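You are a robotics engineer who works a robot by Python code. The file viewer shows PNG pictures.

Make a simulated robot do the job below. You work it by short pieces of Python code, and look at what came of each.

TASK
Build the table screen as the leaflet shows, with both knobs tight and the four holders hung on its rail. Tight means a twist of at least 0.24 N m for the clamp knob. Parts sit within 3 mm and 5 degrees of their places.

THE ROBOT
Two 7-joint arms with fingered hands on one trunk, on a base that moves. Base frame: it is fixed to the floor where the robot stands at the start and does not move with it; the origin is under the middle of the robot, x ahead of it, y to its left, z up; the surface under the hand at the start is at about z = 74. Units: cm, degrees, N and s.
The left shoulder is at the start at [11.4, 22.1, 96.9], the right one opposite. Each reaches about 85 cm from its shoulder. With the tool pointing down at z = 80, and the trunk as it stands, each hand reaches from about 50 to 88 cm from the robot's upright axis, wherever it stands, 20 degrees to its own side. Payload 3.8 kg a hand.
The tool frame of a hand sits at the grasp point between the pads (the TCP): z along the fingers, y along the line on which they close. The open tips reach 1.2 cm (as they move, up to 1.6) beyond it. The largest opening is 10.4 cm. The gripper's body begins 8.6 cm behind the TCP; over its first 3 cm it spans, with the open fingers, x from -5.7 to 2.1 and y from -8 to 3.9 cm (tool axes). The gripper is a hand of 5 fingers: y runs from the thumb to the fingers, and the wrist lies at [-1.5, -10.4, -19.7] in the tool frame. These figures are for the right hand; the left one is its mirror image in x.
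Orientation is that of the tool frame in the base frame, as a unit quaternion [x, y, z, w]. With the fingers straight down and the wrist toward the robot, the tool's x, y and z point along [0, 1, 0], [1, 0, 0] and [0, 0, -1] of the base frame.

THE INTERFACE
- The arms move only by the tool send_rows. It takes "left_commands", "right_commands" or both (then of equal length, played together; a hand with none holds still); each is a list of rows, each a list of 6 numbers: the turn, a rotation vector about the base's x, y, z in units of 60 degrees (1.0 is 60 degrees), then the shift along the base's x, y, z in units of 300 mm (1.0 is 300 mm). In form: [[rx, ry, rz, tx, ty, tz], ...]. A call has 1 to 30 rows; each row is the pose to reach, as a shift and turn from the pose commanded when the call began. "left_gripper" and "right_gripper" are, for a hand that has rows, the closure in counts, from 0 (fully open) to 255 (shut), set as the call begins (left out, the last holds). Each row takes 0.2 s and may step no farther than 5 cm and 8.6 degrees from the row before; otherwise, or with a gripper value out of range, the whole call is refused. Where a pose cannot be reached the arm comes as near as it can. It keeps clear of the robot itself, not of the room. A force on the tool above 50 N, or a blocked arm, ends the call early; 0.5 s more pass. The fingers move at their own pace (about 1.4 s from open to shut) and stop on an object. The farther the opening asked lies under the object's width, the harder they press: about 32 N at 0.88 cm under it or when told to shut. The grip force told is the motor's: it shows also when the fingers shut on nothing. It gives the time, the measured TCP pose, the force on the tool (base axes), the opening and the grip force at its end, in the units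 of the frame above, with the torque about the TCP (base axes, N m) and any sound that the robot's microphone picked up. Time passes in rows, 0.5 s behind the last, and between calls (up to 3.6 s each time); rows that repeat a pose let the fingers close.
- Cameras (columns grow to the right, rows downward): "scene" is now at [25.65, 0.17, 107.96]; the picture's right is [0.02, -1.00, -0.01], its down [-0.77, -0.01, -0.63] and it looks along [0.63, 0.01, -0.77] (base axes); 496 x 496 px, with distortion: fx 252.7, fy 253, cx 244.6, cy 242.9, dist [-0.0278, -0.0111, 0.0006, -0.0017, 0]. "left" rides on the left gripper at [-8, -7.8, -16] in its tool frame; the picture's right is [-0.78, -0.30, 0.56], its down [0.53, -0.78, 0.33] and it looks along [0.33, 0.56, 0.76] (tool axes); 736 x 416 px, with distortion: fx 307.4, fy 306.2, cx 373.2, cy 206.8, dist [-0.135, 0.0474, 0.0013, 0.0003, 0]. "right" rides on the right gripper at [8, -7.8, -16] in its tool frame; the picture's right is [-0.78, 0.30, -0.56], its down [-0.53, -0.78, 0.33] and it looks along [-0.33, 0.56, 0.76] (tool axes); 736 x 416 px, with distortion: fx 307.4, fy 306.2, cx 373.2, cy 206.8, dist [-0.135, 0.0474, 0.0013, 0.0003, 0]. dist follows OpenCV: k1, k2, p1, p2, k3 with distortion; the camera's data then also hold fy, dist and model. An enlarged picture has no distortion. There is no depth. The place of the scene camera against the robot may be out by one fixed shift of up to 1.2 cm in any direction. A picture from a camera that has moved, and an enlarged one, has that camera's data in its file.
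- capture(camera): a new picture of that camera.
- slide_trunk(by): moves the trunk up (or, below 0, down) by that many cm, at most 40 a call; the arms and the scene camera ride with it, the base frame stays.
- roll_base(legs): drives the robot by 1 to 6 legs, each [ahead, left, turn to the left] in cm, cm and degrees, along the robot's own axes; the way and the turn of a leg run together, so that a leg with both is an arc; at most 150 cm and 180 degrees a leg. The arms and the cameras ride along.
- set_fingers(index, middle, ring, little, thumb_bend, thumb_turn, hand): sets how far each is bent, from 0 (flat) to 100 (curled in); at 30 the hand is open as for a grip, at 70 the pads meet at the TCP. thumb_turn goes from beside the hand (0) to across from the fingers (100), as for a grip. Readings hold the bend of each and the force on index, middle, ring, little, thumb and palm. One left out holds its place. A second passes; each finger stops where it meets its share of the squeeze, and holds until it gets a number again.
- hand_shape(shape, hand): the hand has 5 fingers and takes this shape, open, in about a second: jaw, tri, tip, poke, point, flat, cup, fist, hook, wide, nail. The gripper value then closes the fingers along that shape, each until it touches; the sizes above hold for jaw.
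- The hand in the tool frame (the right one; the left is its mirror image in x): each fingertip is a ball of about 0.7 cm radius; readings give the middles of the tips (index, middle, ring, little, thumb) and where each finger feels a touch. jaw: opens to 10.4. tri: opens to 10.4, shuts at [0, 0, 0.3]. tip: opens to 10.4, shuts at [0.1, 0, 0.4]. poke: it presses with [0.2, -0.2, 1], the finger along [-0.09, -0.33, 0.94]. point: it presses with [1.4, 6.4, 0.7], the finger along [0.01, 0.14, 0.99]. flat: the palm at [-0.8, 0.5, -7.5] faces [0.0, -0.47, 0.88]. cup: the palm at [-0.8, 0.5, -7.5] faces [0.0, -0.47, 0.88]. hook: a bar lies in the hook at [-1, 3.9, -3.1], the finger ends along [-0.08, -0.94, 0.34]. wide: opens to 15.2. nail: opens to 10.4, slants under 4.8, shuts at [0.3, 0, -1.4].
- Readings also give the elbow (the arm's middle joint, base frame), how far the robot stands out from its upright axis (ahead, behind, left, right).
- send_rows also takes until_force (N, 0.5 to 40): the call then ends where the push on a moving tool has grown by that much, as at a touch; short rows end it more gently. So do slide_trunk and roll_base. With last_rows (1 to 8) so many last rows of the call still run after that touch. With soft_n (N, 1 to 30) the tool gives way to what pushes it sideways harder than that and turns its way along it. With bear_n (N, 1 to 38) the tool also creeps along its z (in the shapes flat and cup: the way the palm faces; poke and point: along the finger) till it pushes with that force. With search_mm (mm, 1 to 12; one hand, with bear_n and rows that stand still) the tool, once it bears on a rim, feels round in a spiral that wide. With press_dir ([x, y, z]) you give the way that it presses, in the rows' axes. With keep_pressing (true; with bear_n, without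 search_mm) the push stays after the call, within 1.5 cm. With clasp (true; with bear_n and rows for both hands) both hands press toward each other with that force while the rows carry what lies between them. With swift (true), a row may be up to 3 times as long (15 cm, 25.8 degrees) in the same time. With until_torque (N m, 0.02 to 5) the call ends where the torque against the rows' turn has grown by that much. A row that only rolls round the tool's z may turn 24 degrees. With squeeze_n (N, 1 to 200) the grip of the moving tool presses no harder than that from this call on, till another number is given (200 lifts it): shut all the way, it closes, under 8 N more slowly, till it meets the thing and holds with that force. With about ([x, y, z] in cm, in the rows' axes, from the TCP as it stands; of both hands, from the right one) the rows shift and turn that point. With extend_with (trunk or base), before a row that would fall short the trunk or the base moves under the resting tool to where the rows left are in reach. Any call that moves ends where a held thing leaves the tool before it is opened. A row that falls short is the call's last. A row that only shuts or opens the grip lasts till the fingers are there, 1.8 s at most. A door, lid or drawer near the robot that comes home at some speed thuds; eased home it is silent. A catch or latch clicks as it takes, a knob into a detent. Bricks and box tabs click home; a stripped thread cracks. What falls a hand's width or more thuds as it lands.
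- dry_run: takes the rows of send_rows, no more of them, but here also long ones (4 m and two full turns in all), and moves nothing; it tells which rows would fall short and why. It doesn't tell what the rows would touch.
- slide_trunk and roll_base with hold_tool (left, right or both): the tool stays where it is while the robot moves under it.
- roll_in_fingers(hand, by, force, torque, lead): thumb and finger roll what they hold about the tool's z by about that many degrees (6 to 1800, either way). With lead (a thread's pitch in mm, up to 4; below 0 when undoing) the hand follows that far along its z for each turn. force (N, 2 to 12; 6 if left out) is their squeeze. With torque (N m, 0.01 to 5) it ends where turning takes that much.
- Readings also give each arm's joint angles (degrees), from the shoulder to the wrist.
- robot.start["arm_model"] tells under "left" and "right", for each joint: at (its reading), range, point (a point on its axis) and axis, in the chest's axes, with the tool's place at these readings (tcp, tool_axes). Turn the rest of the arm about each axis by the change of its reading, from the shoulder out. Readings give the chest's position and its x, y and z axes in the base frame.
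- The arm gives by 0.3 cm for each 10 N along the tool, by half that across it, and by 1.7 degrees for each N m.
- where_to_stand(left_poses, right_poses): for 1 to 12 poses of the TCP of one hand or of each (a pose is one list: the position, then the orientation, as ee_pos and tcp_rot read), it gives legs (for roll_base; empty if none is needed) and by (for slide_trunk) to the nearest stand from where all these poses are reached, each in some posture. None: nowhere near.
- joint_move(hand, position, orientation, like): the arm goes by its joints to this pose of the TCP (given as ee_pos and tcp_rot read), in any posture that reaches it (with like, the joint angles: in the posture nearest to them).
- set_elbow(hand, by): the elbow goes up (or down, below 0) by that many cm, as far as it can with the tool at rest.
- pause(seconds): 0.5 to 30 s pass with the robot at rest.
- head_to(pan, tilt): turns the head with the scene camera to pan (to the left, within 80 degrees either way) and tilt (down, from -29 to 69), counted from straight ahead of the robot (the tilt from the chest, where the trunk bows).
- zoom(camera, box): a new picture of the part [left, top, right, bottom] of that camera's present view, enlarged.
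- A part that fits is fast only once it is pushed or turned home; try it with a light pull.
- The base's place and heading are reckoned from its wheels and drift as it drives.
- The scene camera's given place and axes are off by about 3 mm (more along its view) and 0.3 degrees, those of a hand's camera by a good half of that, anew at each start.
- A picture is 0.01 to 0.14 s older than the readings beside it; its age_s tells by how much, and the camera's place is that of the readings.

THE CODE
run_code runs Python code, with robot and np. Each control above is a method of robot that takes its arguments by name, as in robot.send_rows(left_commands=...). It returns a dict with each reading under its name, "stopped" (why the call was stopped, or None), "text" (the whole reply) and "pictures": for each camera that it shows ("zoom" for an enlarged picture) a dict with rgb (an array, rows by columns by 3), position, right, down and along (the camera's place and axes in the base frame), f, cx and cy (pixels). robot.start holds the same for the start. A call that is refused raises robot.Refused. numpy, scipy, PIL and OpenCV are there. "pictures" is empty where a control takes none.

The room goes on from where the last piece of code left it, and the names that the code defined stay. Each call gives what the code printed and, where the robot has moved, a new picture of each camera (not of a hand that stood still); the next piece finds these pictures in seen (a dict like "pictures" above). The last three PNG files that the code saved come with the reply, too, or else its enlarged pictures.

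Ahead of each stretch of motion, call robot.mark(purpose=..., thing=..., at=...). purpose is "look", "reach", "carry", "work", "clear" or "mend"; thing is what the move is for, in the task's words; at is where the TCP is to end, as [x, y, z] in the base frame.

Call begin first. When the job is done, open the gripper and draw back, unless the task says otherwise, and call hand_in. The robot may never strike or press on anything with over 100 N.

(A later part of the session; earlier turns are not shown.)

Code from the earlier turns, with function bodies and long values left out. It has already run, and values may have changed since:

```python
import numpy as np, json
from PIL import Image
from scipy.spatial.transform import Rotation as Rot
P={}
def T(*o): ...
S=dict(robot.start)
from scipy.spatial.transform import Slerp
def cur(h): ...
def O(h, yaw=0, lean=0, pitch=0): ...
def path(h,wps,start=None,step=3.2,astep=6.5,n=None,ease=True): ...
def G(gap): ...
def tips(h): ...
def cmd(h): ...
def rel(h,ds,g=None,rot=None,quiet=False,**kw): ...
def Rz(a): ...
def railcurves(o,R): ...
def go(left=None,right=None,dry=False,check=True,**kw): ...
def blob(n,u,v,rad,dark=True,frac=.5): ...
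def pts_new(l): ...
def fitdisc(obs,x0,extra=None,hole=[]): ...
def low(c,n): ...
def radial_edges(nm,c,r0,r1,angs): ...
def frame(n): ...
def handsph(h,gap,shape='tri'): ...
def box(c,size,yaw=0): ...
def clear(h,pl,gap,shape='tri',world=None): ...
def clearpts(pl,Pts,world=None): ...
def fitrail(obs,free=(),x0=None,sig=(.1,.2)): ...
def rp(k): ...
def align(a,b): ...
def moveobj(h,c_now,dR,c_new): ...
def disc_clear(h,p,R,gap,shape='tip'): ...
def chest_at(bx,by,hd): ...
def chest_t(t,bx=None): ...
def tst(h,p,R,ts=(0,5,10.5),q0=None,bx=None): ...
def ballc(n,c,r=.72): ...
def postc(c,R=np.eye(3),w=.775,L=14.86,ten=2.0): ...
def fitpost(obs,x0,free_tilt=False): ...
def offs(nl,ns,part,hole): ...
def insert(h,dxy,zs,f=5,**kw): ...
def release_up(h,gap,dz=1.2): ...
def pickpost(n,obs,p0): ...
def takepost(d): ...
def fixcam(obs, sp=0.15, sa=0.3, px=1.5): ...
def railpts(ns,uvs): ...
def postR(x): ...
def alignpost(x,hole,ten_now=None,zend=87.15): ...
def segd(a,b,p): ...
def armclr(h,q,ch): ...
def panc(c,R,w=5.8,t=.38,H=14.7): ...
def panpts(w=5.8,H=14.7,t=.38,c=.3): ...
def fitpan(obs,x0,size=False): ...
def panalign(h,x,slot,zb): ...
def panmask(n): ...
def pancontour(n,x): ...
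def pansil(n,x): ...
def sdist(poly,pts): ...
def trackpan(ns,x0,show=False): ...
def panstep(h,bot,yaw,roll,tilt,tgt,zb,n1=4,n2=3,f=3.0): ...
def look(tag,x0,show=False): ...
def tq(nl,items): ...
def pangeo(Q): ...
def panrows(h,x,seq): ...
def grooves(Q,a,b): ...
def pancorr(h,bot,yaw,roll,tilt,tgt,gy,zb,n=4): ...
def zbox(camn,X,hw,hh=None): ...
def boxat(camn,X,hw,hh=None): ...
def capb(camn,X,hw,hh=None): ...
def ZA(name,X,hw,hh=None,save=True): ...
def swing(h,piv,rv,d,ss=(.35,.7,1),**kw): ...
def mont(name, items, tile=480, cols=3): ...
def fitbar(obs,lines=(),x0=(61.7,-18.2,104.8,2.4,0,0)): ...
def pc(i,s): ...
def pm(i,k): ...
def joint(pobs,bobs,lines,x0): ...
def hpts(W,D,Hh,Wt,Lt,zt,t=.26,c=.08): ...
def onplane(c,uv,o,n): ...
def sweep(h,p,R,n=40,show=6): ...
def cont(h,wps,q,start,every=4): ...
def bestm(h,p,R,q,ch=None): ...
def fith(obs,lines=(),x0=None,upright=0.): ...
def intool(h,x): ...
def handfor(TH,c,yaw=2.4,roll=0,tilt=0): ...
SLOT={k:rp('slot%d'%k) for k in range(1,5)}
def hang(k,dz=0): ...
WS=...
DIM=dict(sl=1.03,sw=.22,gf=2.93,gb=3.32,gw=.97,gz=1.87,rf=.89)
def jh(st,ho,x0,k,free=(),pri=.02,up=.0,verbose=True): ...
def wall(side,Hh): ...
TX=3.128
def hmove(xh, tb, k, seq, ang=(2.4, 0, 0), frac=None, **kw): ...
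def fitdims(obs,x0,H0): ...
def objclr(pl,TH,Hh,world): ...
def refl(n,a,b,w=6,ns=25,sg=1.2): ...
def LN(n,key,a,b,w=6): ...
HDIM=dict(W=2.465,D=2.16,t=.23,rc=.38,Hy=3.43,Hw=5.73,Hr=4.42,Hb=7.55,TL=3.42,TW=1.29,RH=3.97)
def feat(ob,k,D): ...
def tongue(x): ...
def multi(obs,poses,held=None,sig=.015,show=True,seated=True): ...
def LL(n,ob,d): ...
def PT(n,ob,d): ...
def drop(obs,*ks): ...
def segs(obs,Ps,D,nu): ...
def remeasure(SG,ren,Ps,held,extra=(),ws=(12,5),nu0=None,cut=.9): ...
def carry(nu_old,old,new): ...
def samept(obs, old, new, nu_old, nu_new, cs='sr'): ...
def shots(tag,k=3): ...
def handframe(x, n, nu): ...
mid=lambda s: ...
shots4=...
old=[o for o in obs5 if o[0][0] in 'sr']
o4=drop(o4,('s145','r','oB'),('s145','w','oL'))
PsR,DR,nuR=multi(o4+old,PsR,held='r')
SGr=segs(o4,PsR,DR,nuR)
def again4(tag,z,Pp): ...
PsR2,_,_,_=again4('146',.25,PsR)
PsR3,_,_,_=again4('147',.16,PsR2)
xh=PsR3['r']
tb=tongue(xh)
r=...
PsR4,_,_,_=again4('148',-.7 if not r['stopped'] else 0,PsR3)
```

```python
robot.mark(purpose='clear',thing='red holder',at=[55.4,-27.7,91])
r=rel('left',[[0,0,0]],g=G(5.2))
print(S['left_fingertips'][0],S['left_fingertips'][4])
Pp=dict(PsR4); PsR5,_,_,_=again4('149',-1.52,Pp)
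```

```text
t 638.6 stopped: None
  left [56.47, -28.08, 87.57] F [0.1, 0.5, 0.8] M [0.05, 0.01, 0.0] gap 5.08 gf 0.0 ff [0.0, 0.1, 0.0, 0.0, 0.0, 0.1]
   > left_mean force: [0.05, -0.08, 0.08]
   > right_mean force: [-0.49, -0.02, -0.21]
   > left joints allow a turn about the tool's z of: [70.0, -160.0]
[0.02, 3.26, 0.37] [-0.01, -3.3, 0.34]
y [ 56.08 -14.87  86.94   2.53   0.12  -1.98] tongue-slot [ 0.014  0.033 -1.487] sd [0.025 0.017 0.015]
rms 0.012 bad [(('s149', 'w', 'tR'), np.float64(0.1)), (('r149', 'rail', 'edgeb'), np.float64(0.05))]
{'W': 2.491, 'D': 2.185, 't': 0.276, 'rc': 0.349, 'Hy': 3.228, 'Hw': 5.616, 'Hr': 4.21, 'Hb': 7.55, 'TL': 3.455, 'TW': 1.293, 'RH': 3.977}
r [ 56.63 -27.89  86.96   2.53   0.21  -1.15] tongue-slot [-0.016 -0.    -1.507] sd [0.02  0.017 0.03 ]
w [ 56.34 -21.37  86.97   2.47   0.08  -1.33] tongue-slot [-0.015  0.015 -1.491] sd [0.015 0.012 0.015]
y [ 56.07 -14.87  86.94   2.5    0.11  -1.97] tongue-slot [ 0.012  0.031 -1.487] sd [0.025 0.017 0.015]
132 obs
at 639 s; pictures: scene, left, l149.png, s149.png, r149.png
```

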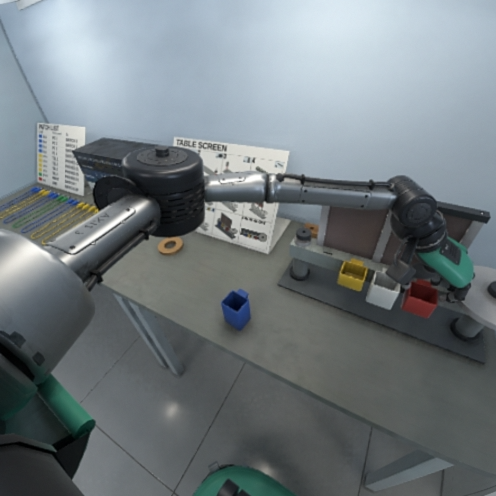

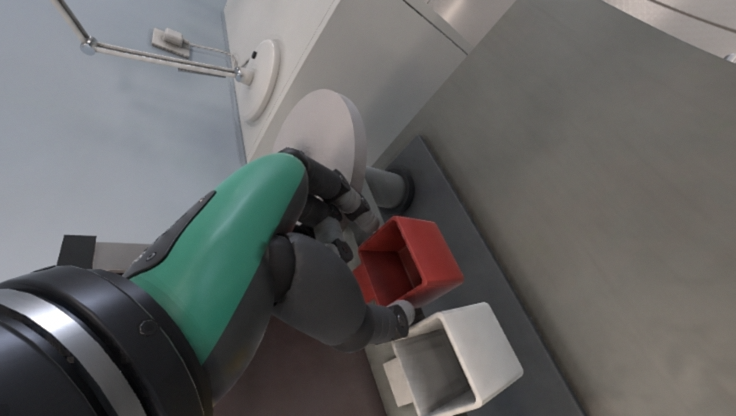

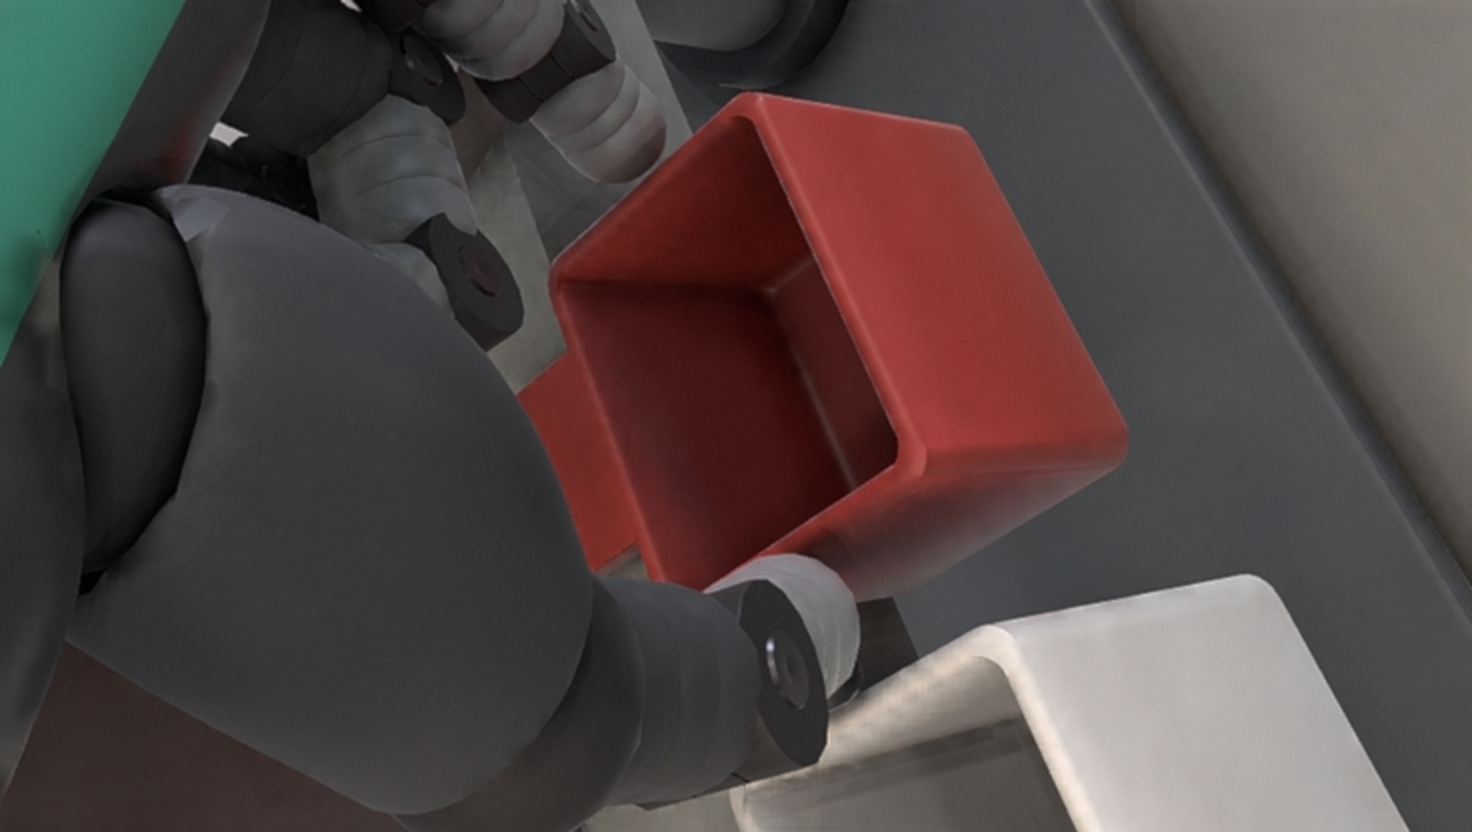

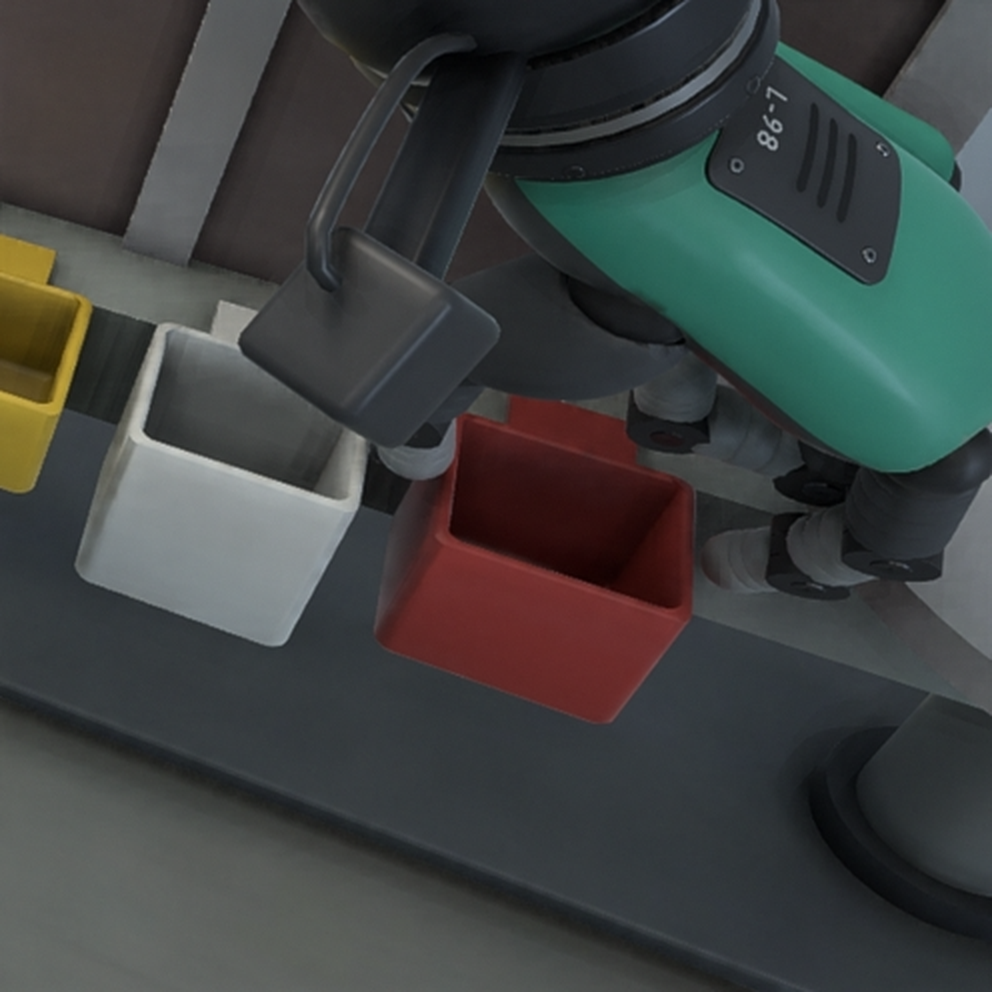

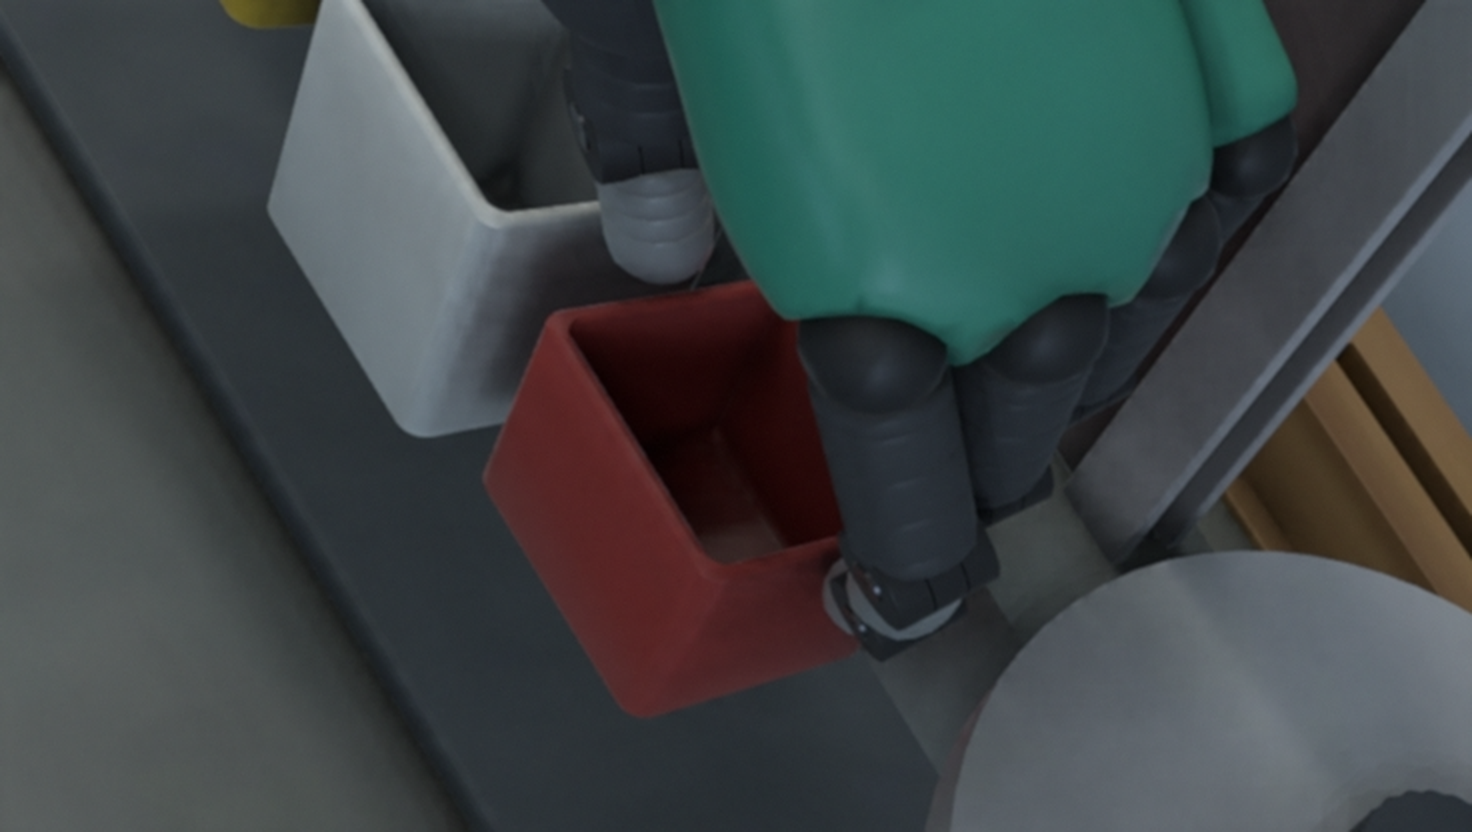

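```python
WS['r']=box(hang(4)+[0,0,-2.2],[4.4,5,4.3],2.4)
Rb2=O('left',-95.2,-15,2); pb=np.array([40.02,5.38,81.3])+Rz(-5.2)@[.05,0,0]
p,R=cmd('left'); mid=lambda s:Slerp([0,1],Rot.from_matrix([R,Rb2]))(s).as_matrix()
wp=[(p+[0,-.04,1.0],R),(p+[-1.2,.5,3.0],R),((47.5,-12,91),mid(.5)),(pb+[.8,-1.5,5.6],Rb2),(pb+[0,0,2.6],Rb2)]
pl=go(left=wp+[(pb,Rb2)],dry=True); print(clear('left',pl['left'][2:-2],5.2,'tip',WS))
print('at slot 1',clear('left',[(hang(1,.7)+[0,0,-.45],O('left',-87.6,-15,2))],5.2,'tip',WS))
robot.mark(purpose='reach',thing='blue holder',at=list(pb))
r=go(left=wp)
print(tips('left')[[0,4]].round(2))
ZA('l150',pb+[0,0,-1.5],140,79); ZA('s150',pb+[0,0,-2],32)
```

```text
16 ['every row is in reach']
{'disc': (3.7, 8), 'b': (1.8, 4), 'w': (2.9, 4), 'r': (2.6, 8), 'y': (3.8, 4)}
at slot 1 {'screen': (1.1, 13), 'rail': (1.4, 4), 'knob': (1.8, 3), 'y': (-0.1, 8)}
t 642.2 stopped: None
  left [40.09, 5.44, 83.99] F [-0.1, 0.7, 1.1] M [-0.02, 0.0, 0.02] gap 5.11 gf 0.0 ff [0.0, 0.1, 0.0, 0.0, 0.0, 0.1]
   > left joints allow a turn about the tool's z of: [140.0, -40.0]
  err left [0.02  0.065 0.09 ] 0.3 q [79.8, 86.9, -91.0, 114.1, 121.3, -51.0, -92.6]
[[39.89  2.17 83.74]
 [40.48  8.71 83.55]]
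at 642 s; pictures: scene, left, l150.png, s150.png
```

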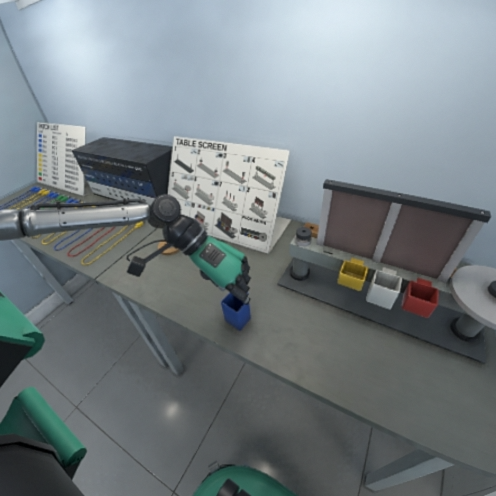

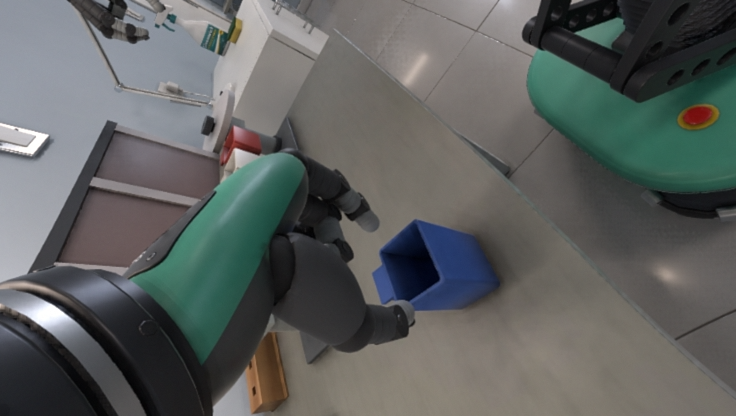

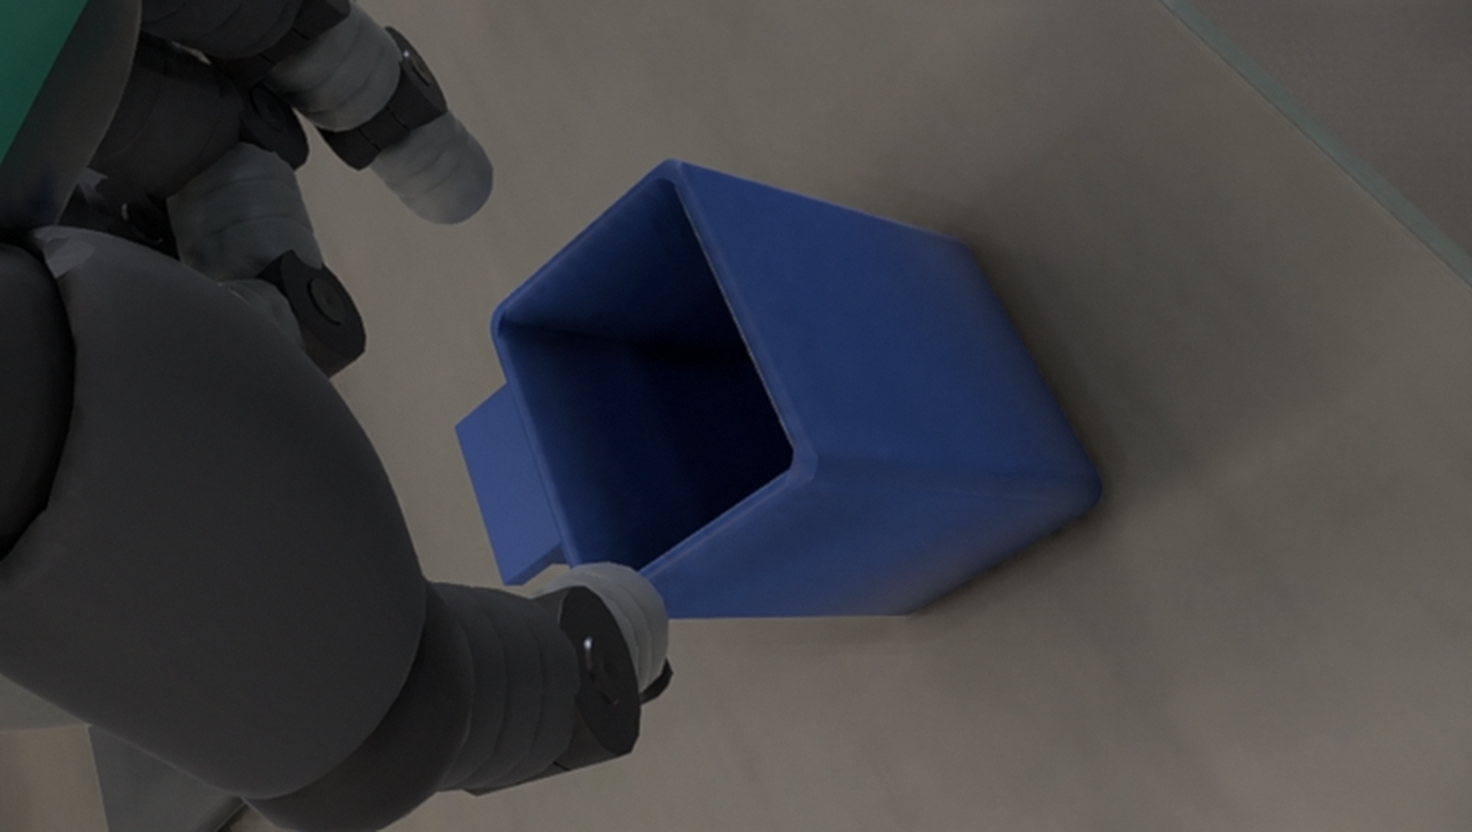

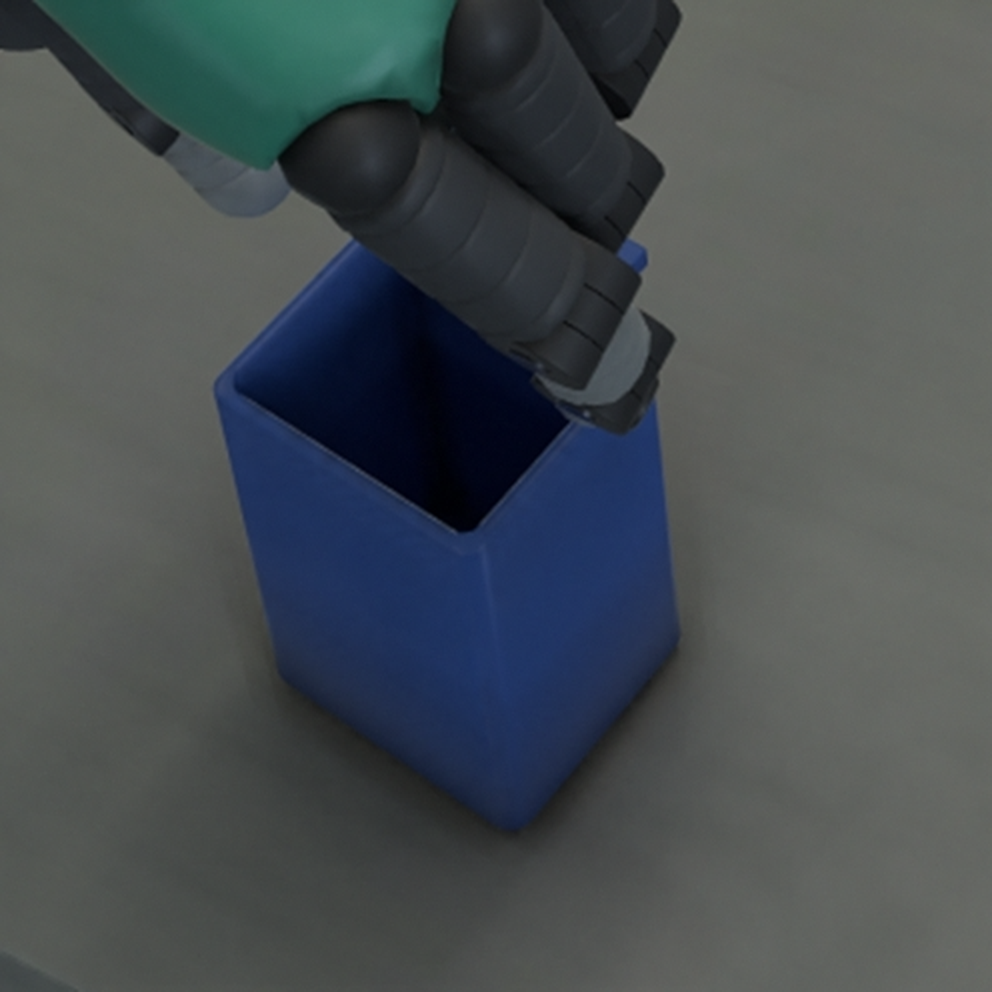

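```python
HDIM.update(Hb=7.45)
o_b=LL('l150','b',[('oR',(508,297),(655,168)),('iF',(680,196),(790,435)),('iL',(648,566),(782,474)),('bF',(975,260),(1092,467)),('bL',(925,607),(1085,512)),('vFR',(690,163),(945,236)),('tT',(458,437),(500,578)),('tR',(461,423),(501,388)),('vBL',(680,618),(895,614))])\
 +LL('s150','b',[('oL',(230,368),(348,246)),('iF',(248,398),(450,525)),('iR',(484,522),(562,432)),('bF',(292,686),(500,824)),('bR',(530,820),(672,650)),('vFL',(217,410),(275,660)),('vBR',(656,410),(678,620))])
Pb,Db,nub=multi(o_b,{'b':np.array([40.02,5.38,81.6,-5.2,0,0])},held='b')
c,Rc=handframe(Pb['b'],'l150',nub); print(c.round(2),Rot.from_matrix(Rc).as_euler('zyx',degrees=True).round(1))
tp=tips('left')[[0,4]]; print('mid',tp.mean(0).round(2),'z',tp[:,2])
```

```text
rms 0.007 bad []
{'W': 2.464, 'D': 2.172, 't': 0.266, 'rc': 0.33, 'Hy': 3.23, 'Hw': 5.62, 'Hr': 4.2, 'Hb': 7.368, 'TL': 3.451, 'TW': 1.3, 'RH': 3.97}
b [40.23  5.45 81.43 -4.82  0.06 -0.3 ] tongue-slot [-15.034  14.132  -7.085] sd [0.155 0.141 0.174]
[40.2   5.41 81.5 ] [-4.8 -0.4 -0.1]
mid [40.19  5.44 83.65] z [83.742 83.554]
at 642 s; pictures: none, as the robot has not moved
```

```python
d=np.array([.1,-.05,0])
r=rel('left',[d*.5+[0,0,-.6],d+[0,0,-1.6],d+[0,0,-2.4],d+[0,0,-2.72]],g=G(5.9),until_force=3)
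r=rel('left',[[0,0,0]],g=255,squeeze_n=5)
print(S['left_fingertips'][0],S['left_fingertips'][4],tips('left')[[0,4]].round(2))
ZA('l151',pb+[0,0,-2],140,79); ZA('s151',pb+[0,0,-2],32)
```

```text
t 643.7 stopped: None
  left [40.23, 5.47, 81.12] F [0.8, 0.3, 1.4] M [0.04, 0.0, -0.03] gap 5.69 gf 0.1 ff [0.0, 0.0, 0.0, 0.0, 0.0, 0.0]
   > left joints allow a turn about the tool's z of: [160.0, -40.0]
t 645.0 stopped: None
  left [40.23, 5.47, 81.15] F [0.2, 0.8, -1.1] M [0.01, 0.02, -0.02] gap 4.7 gf 4.4 ff [4.2, 0.1, 0.0, 0.0, 4.3, 0.0]
   > left_mean force: [0.06, 0.03, -0.03]
   > left_touch: [[0.06, 2.54, 0.35], -, -, -, [-0.02, -2.46, 0.4]]
   > right_mean force: [0.07, -0.08, 0.12]
   > left joints allow a turn about the tool's z of: [160.0, -40.0]
[0.04, 3.03, 0.51] [-0.01, -3.18, 0.3] [[40.11  2.42 80.76]
 [40.6   8.62 80.76]]
at 645 s; pictures: scene, left, l151.png, s151.png
```

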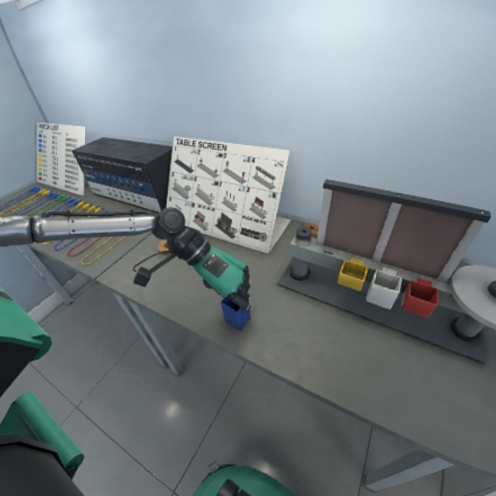

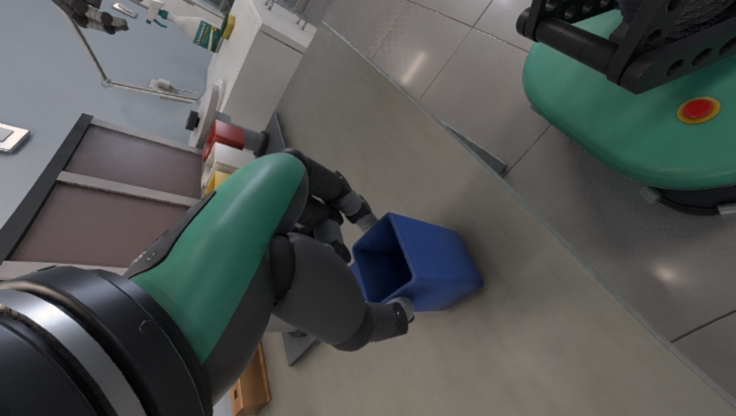

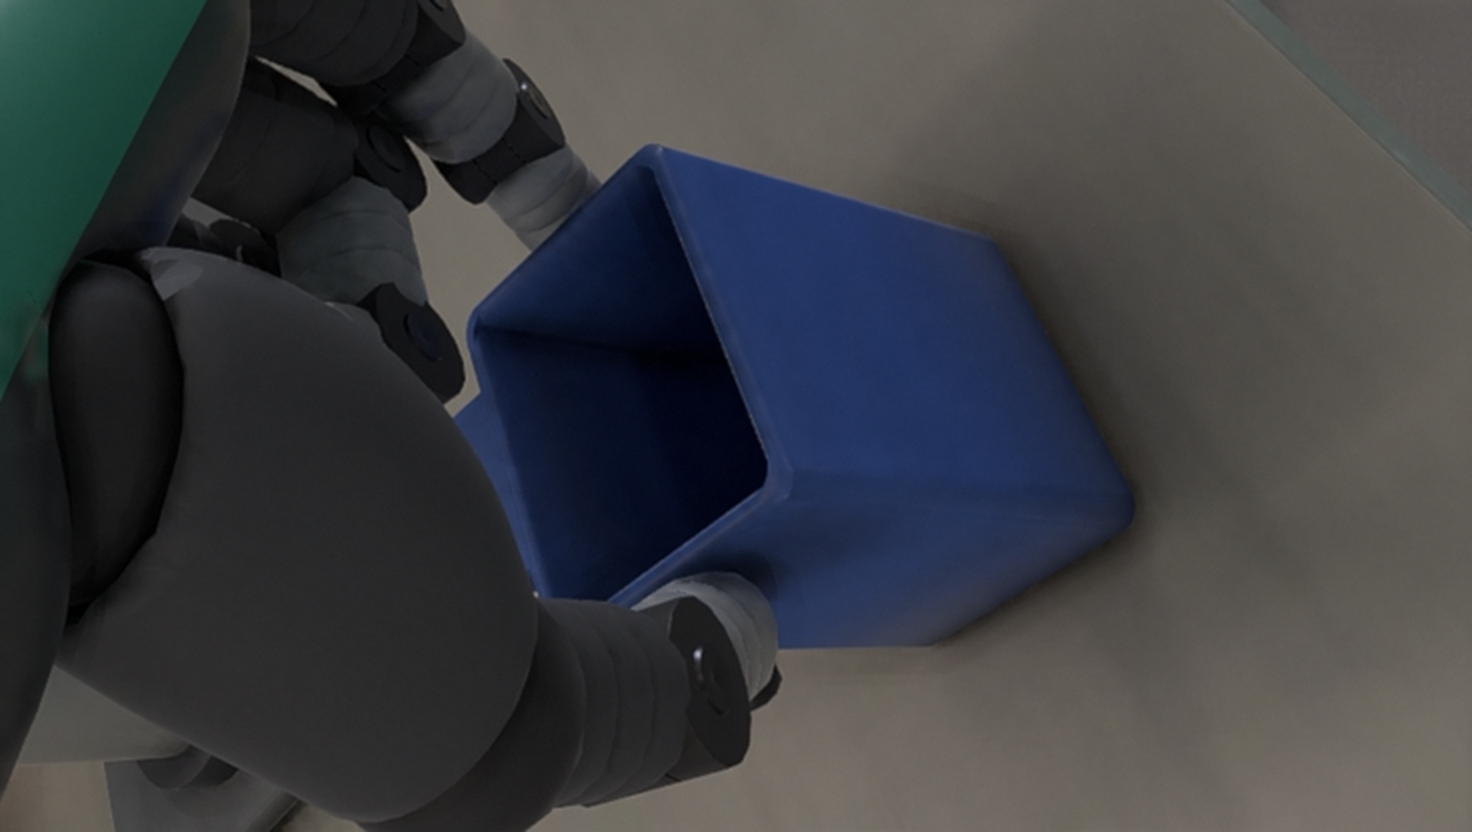

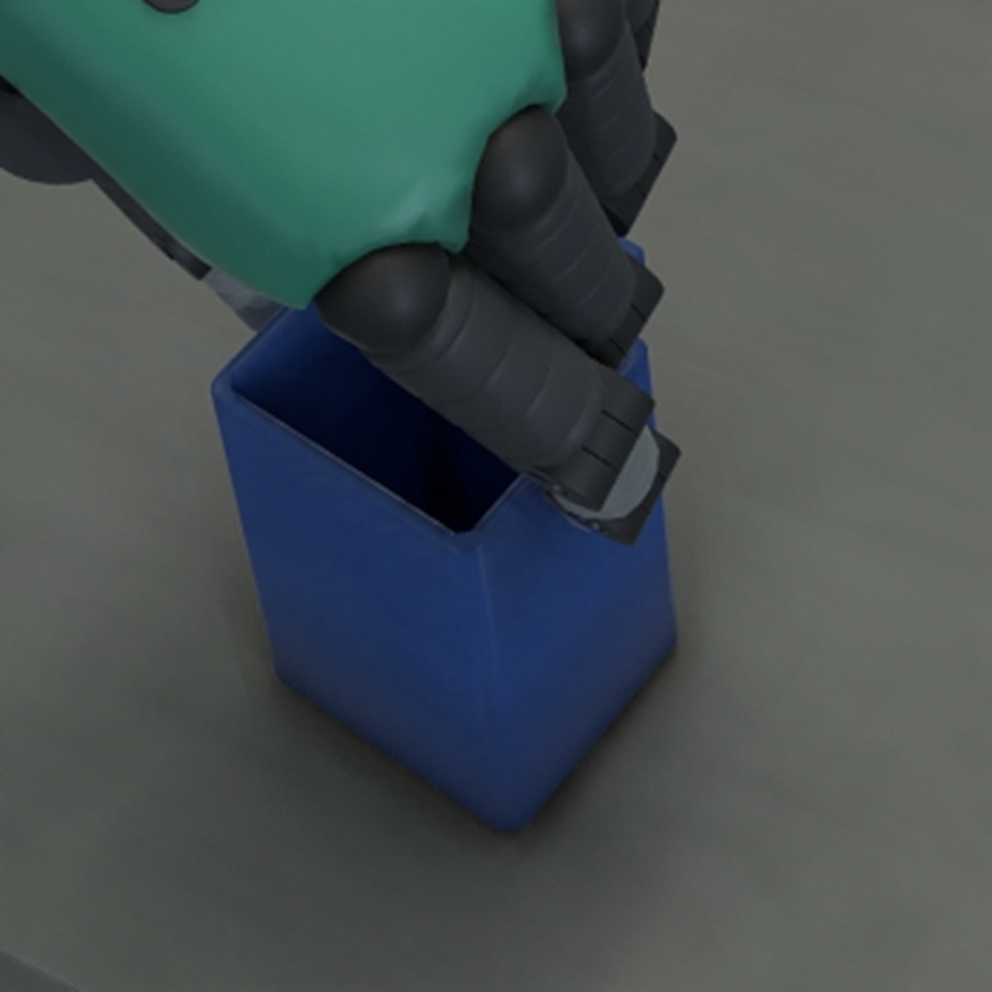

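```python
HDIM.update(Hb=7.37); Hb=7.37
o_b=LL('l151','b',[('oR',(485,297),(640,155)),('iF',(657,185),(765,445)),('iL',(612,597),(758,489)),('bF',(1005,258),(1125,482)),('bL',(950,640),(1118,532)),('vFR',(675,150),(975,235)),('vBL',(790,648),(925,646))])\
 +LL('s151','b',[('oL',(226,368),(280,314)),('iF',(245,397),(448,524)),('iR',(478,526),(518,480)),('bF',(290,686),(495,824)),('bR',(528,822),(670,654)),('vFL',(214,410),(272,660)),('vBR',(664,510),(676,625))])
Pb,Db,nub=multi(o_b,{'b':Pb['b']},held='b')
c,Rc=handframe(Pb['b'],'l151',nub); p_,R_=cur('left'); TH=(R_.T@(c-p_),R_.T@Rz(Pb['b'][3])); print(c.round(2),TH[0].round(2), 'index depth',(c[2]-tips('left')[0,2]).round(2))
ph,Rh=handfor(TH,hang(1,2.3)); pe,Re=handfor(TH,hang(1,.8))
p,R=cmd('left'); mid=lambda s:Slerp([0,1],Rot.from_matrix([R,Rh]))(s).as_matrix()
wp=[(p+[.2,-.2,2.5],R),((44,-1.5,88),mid(.5)),((50.5,ph[1]+.3,89.3),Rh),(ph+[-.4,0,0],Rh)]
pl=go(left=wp+[(pe,Re)],dry=True); W_=dict(WS); W_.pop('b'); W_['spacer']=box([60.03,-1.76,79],[4.6,4.6,8]); print(clear('left',pl['left'],4.6,'tip',W_))
oc=objclr(path('left',wp,start=(p,R),step=1),TH,Hb,W_); print(oc)
def shots1(tag):
    ZA('l'+tag+'y',SLOT[2]+[-2,-3,0],100,56); ZA('r'+tag,SLOT[1]+[-2.6,-3,-1.5],80,45,save=False)
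    ZA('l'+tag,SLOT[1]+[-2.5,1,-1.5],150,85); ZA('s'+tag,SLOT[1]+[-2.5,-2,-1.5],45)
if min(oc.values())>=.3 and abs(TH[0][2]+.4)<.35:
    robot.mark(purpose='carry',thing='blue holder',at=list(pe))
    r=go(left=wp,step=2.6,astep=6); print(S['left_fingertips'][0],S['left_fingertips'][4]); shots1('152')
```

```text
check l151  (485, 297) [485. 297.] (640, 155) [636.6 151.3] 0.08
  check l151  (657, 185) [657.3 184.9] (765, 445) [760.8 446.7] 0.05
  check l151  (950, 640) [948.4 637.6] (1118, 532) [1117.7  531.5] 1.56
  check s151  (226, 368) [223.3 365.3] (280, 314) [282. 316.] 1.13
rms 0.020 bad [(('s151', 'b', 'oL'), np.float64(-0.09))]
{'W': 2.476, 'D': 2.168, 't': 0.277, 'rc': 0.356, 'Hy': 3.23, 'Hw': 5.62, 'Hr': 4.2, 'Hb': 7.318, 'TL': 3.45, 'TW': 1.295, 'RH': 3.97}
b [40.17  5.62 81.46 -4.74  0.07 -0.2 ] tongue-slot [-15.091  14.317  -7.067] sd [0.151 0.139 0.174]
[40.15  5.59 81.52] [ 0.01 -0.11 -0.39] index depth 0.76
11 ['every row is in reach']
{'screen': (1.0, 13), 'rail': (1.3, 4), 'knob': (1.7, 3), 'y': (0.1, 8), 'spacer': (3.9, 4)}
{'screen': 1.5, 'rail': 0.5, 'knob': 2.2, 'y': 1.5, 'spacer': 1.8}
t 647.8 stopped: None
  left [55.6, -8.49, 88.9] F [0.1, 0.0, -0.4] M [0.0, -0.03, 0.02] gap 4.67 gf 4.9 ff [4.6, 0.0, 0.1, 0.0, 4.7, 0.1]
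   > left_touch: [[-0.02, 2.52, 0.44], -, -, -, [-0.03, -2.52, 0.27]]
   > left joints allow a turn about the tool's z of: [130.0, -30.0]
  err left [ 0.065  0.059 -0.081] 0.36 q [90.8, 51.3, -90.6, 92.0, 111.0, -49.8, -64.3]
[0.04, 3.03, 0.51] [-0.01, -3.18, 0.3]
at 648 s; pictures: scene, left, l152y.png, l152.png, s152.png
```

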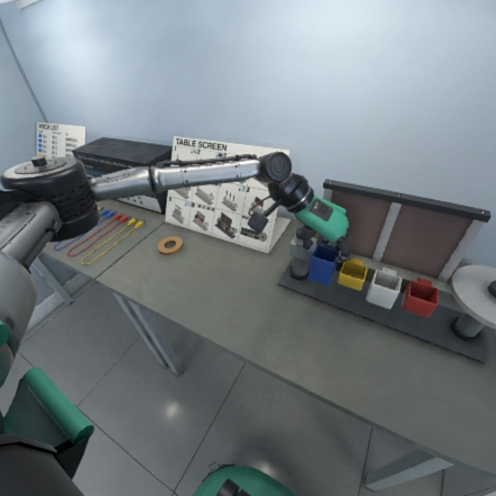

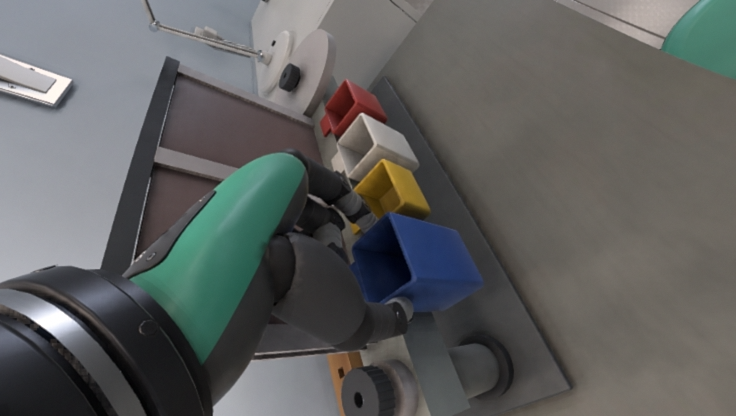

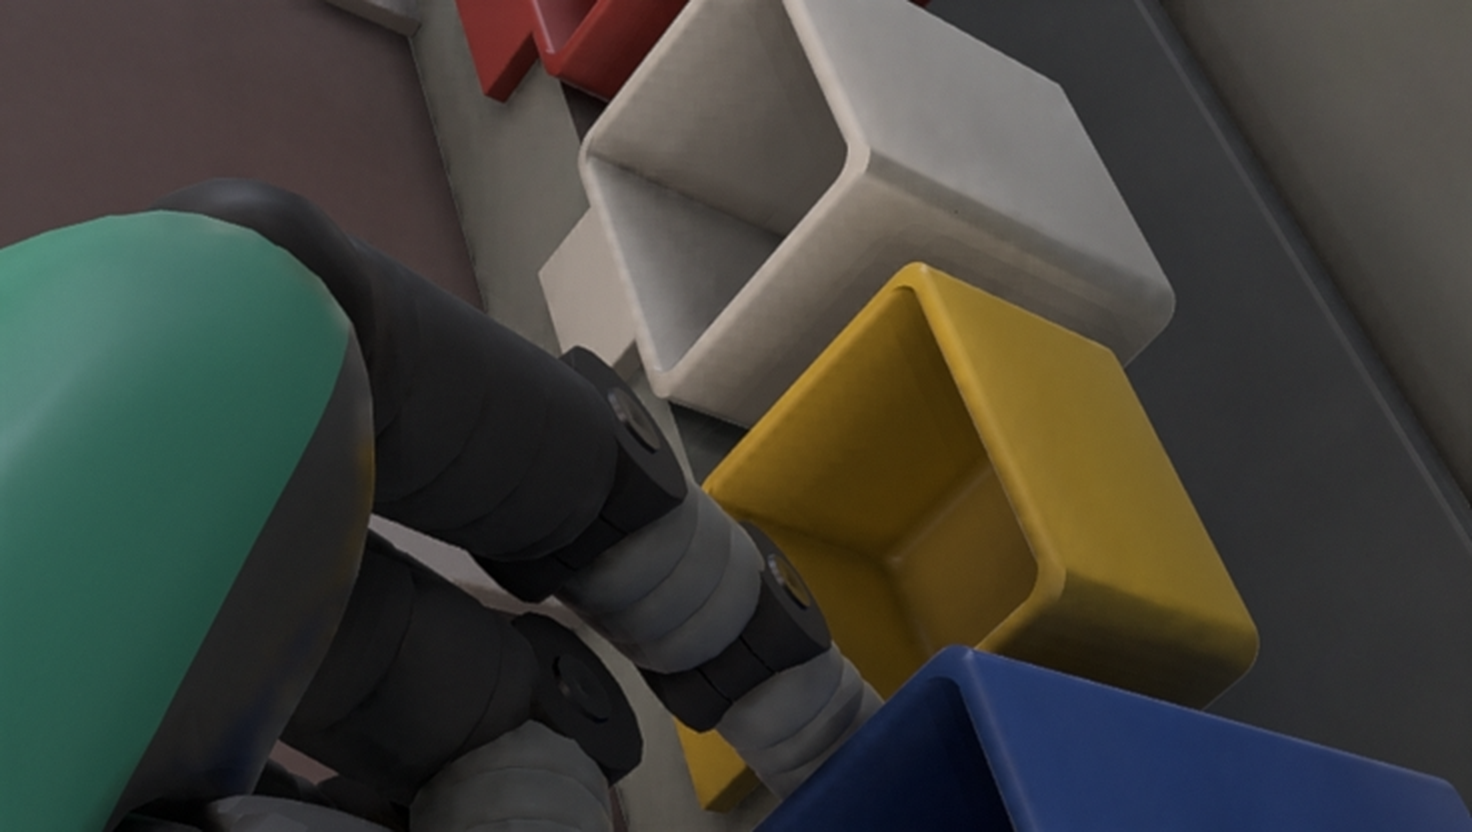

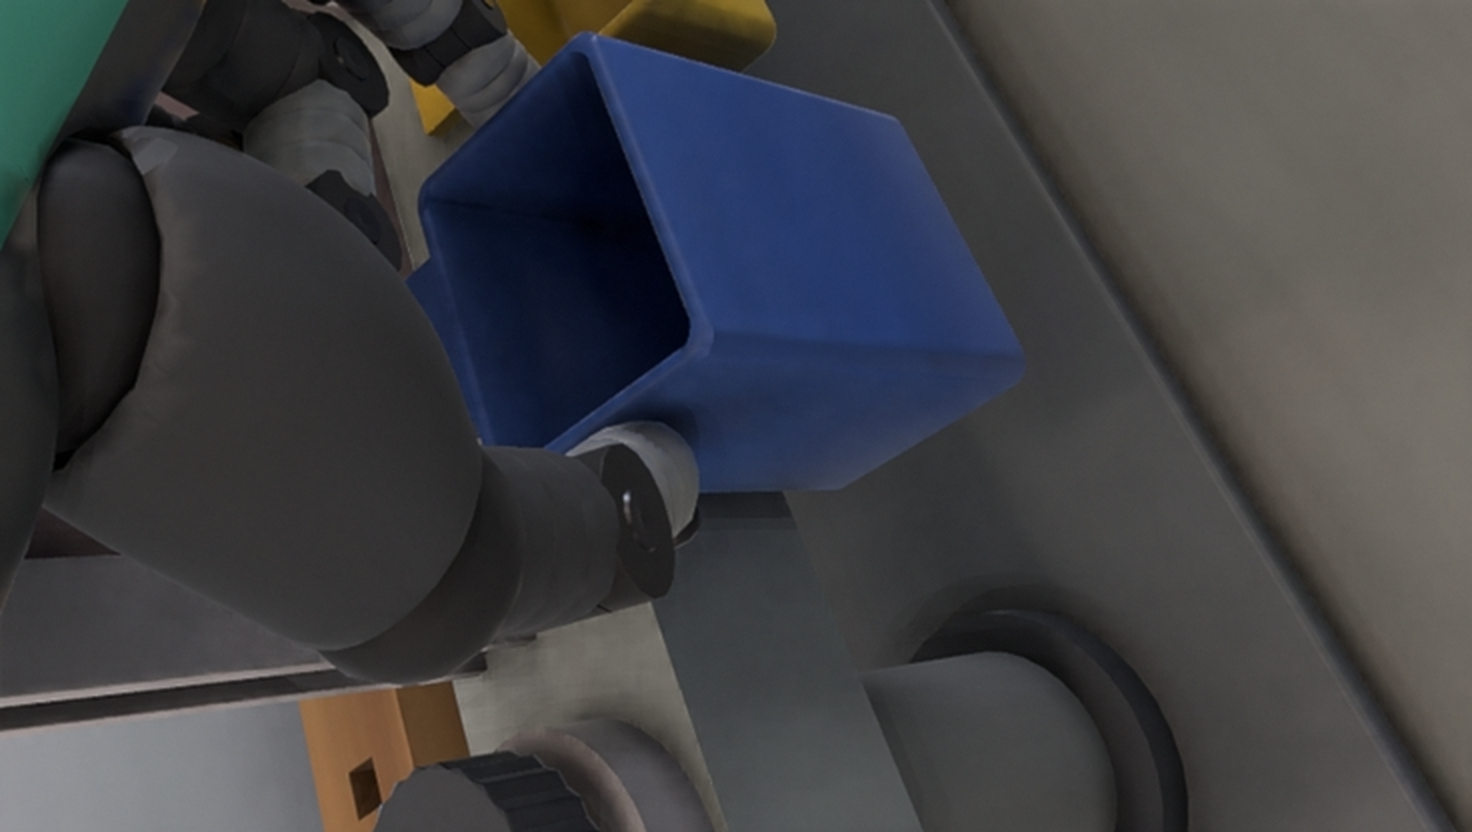

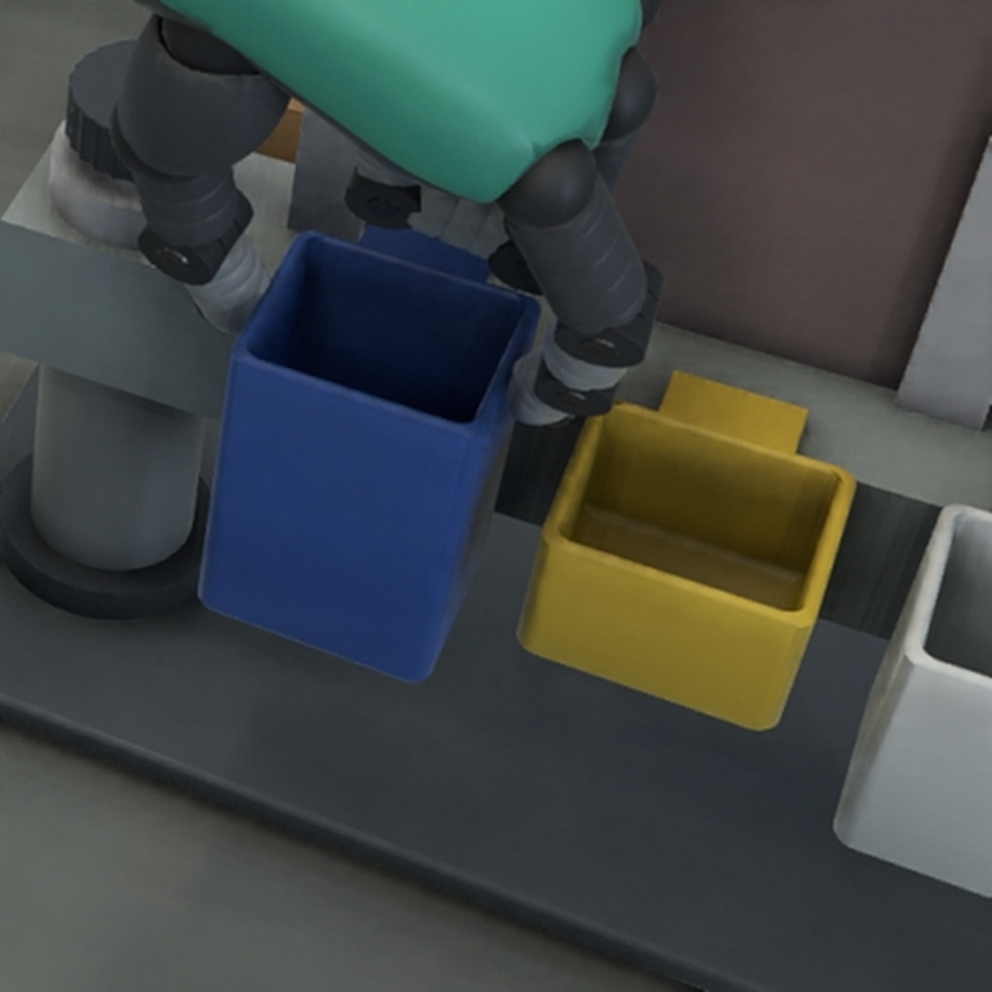

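```python
Image.fromarray(P['r152']['rgb']).save('r152.png')
```

```text
at 648 s; pictures: r152.png
```

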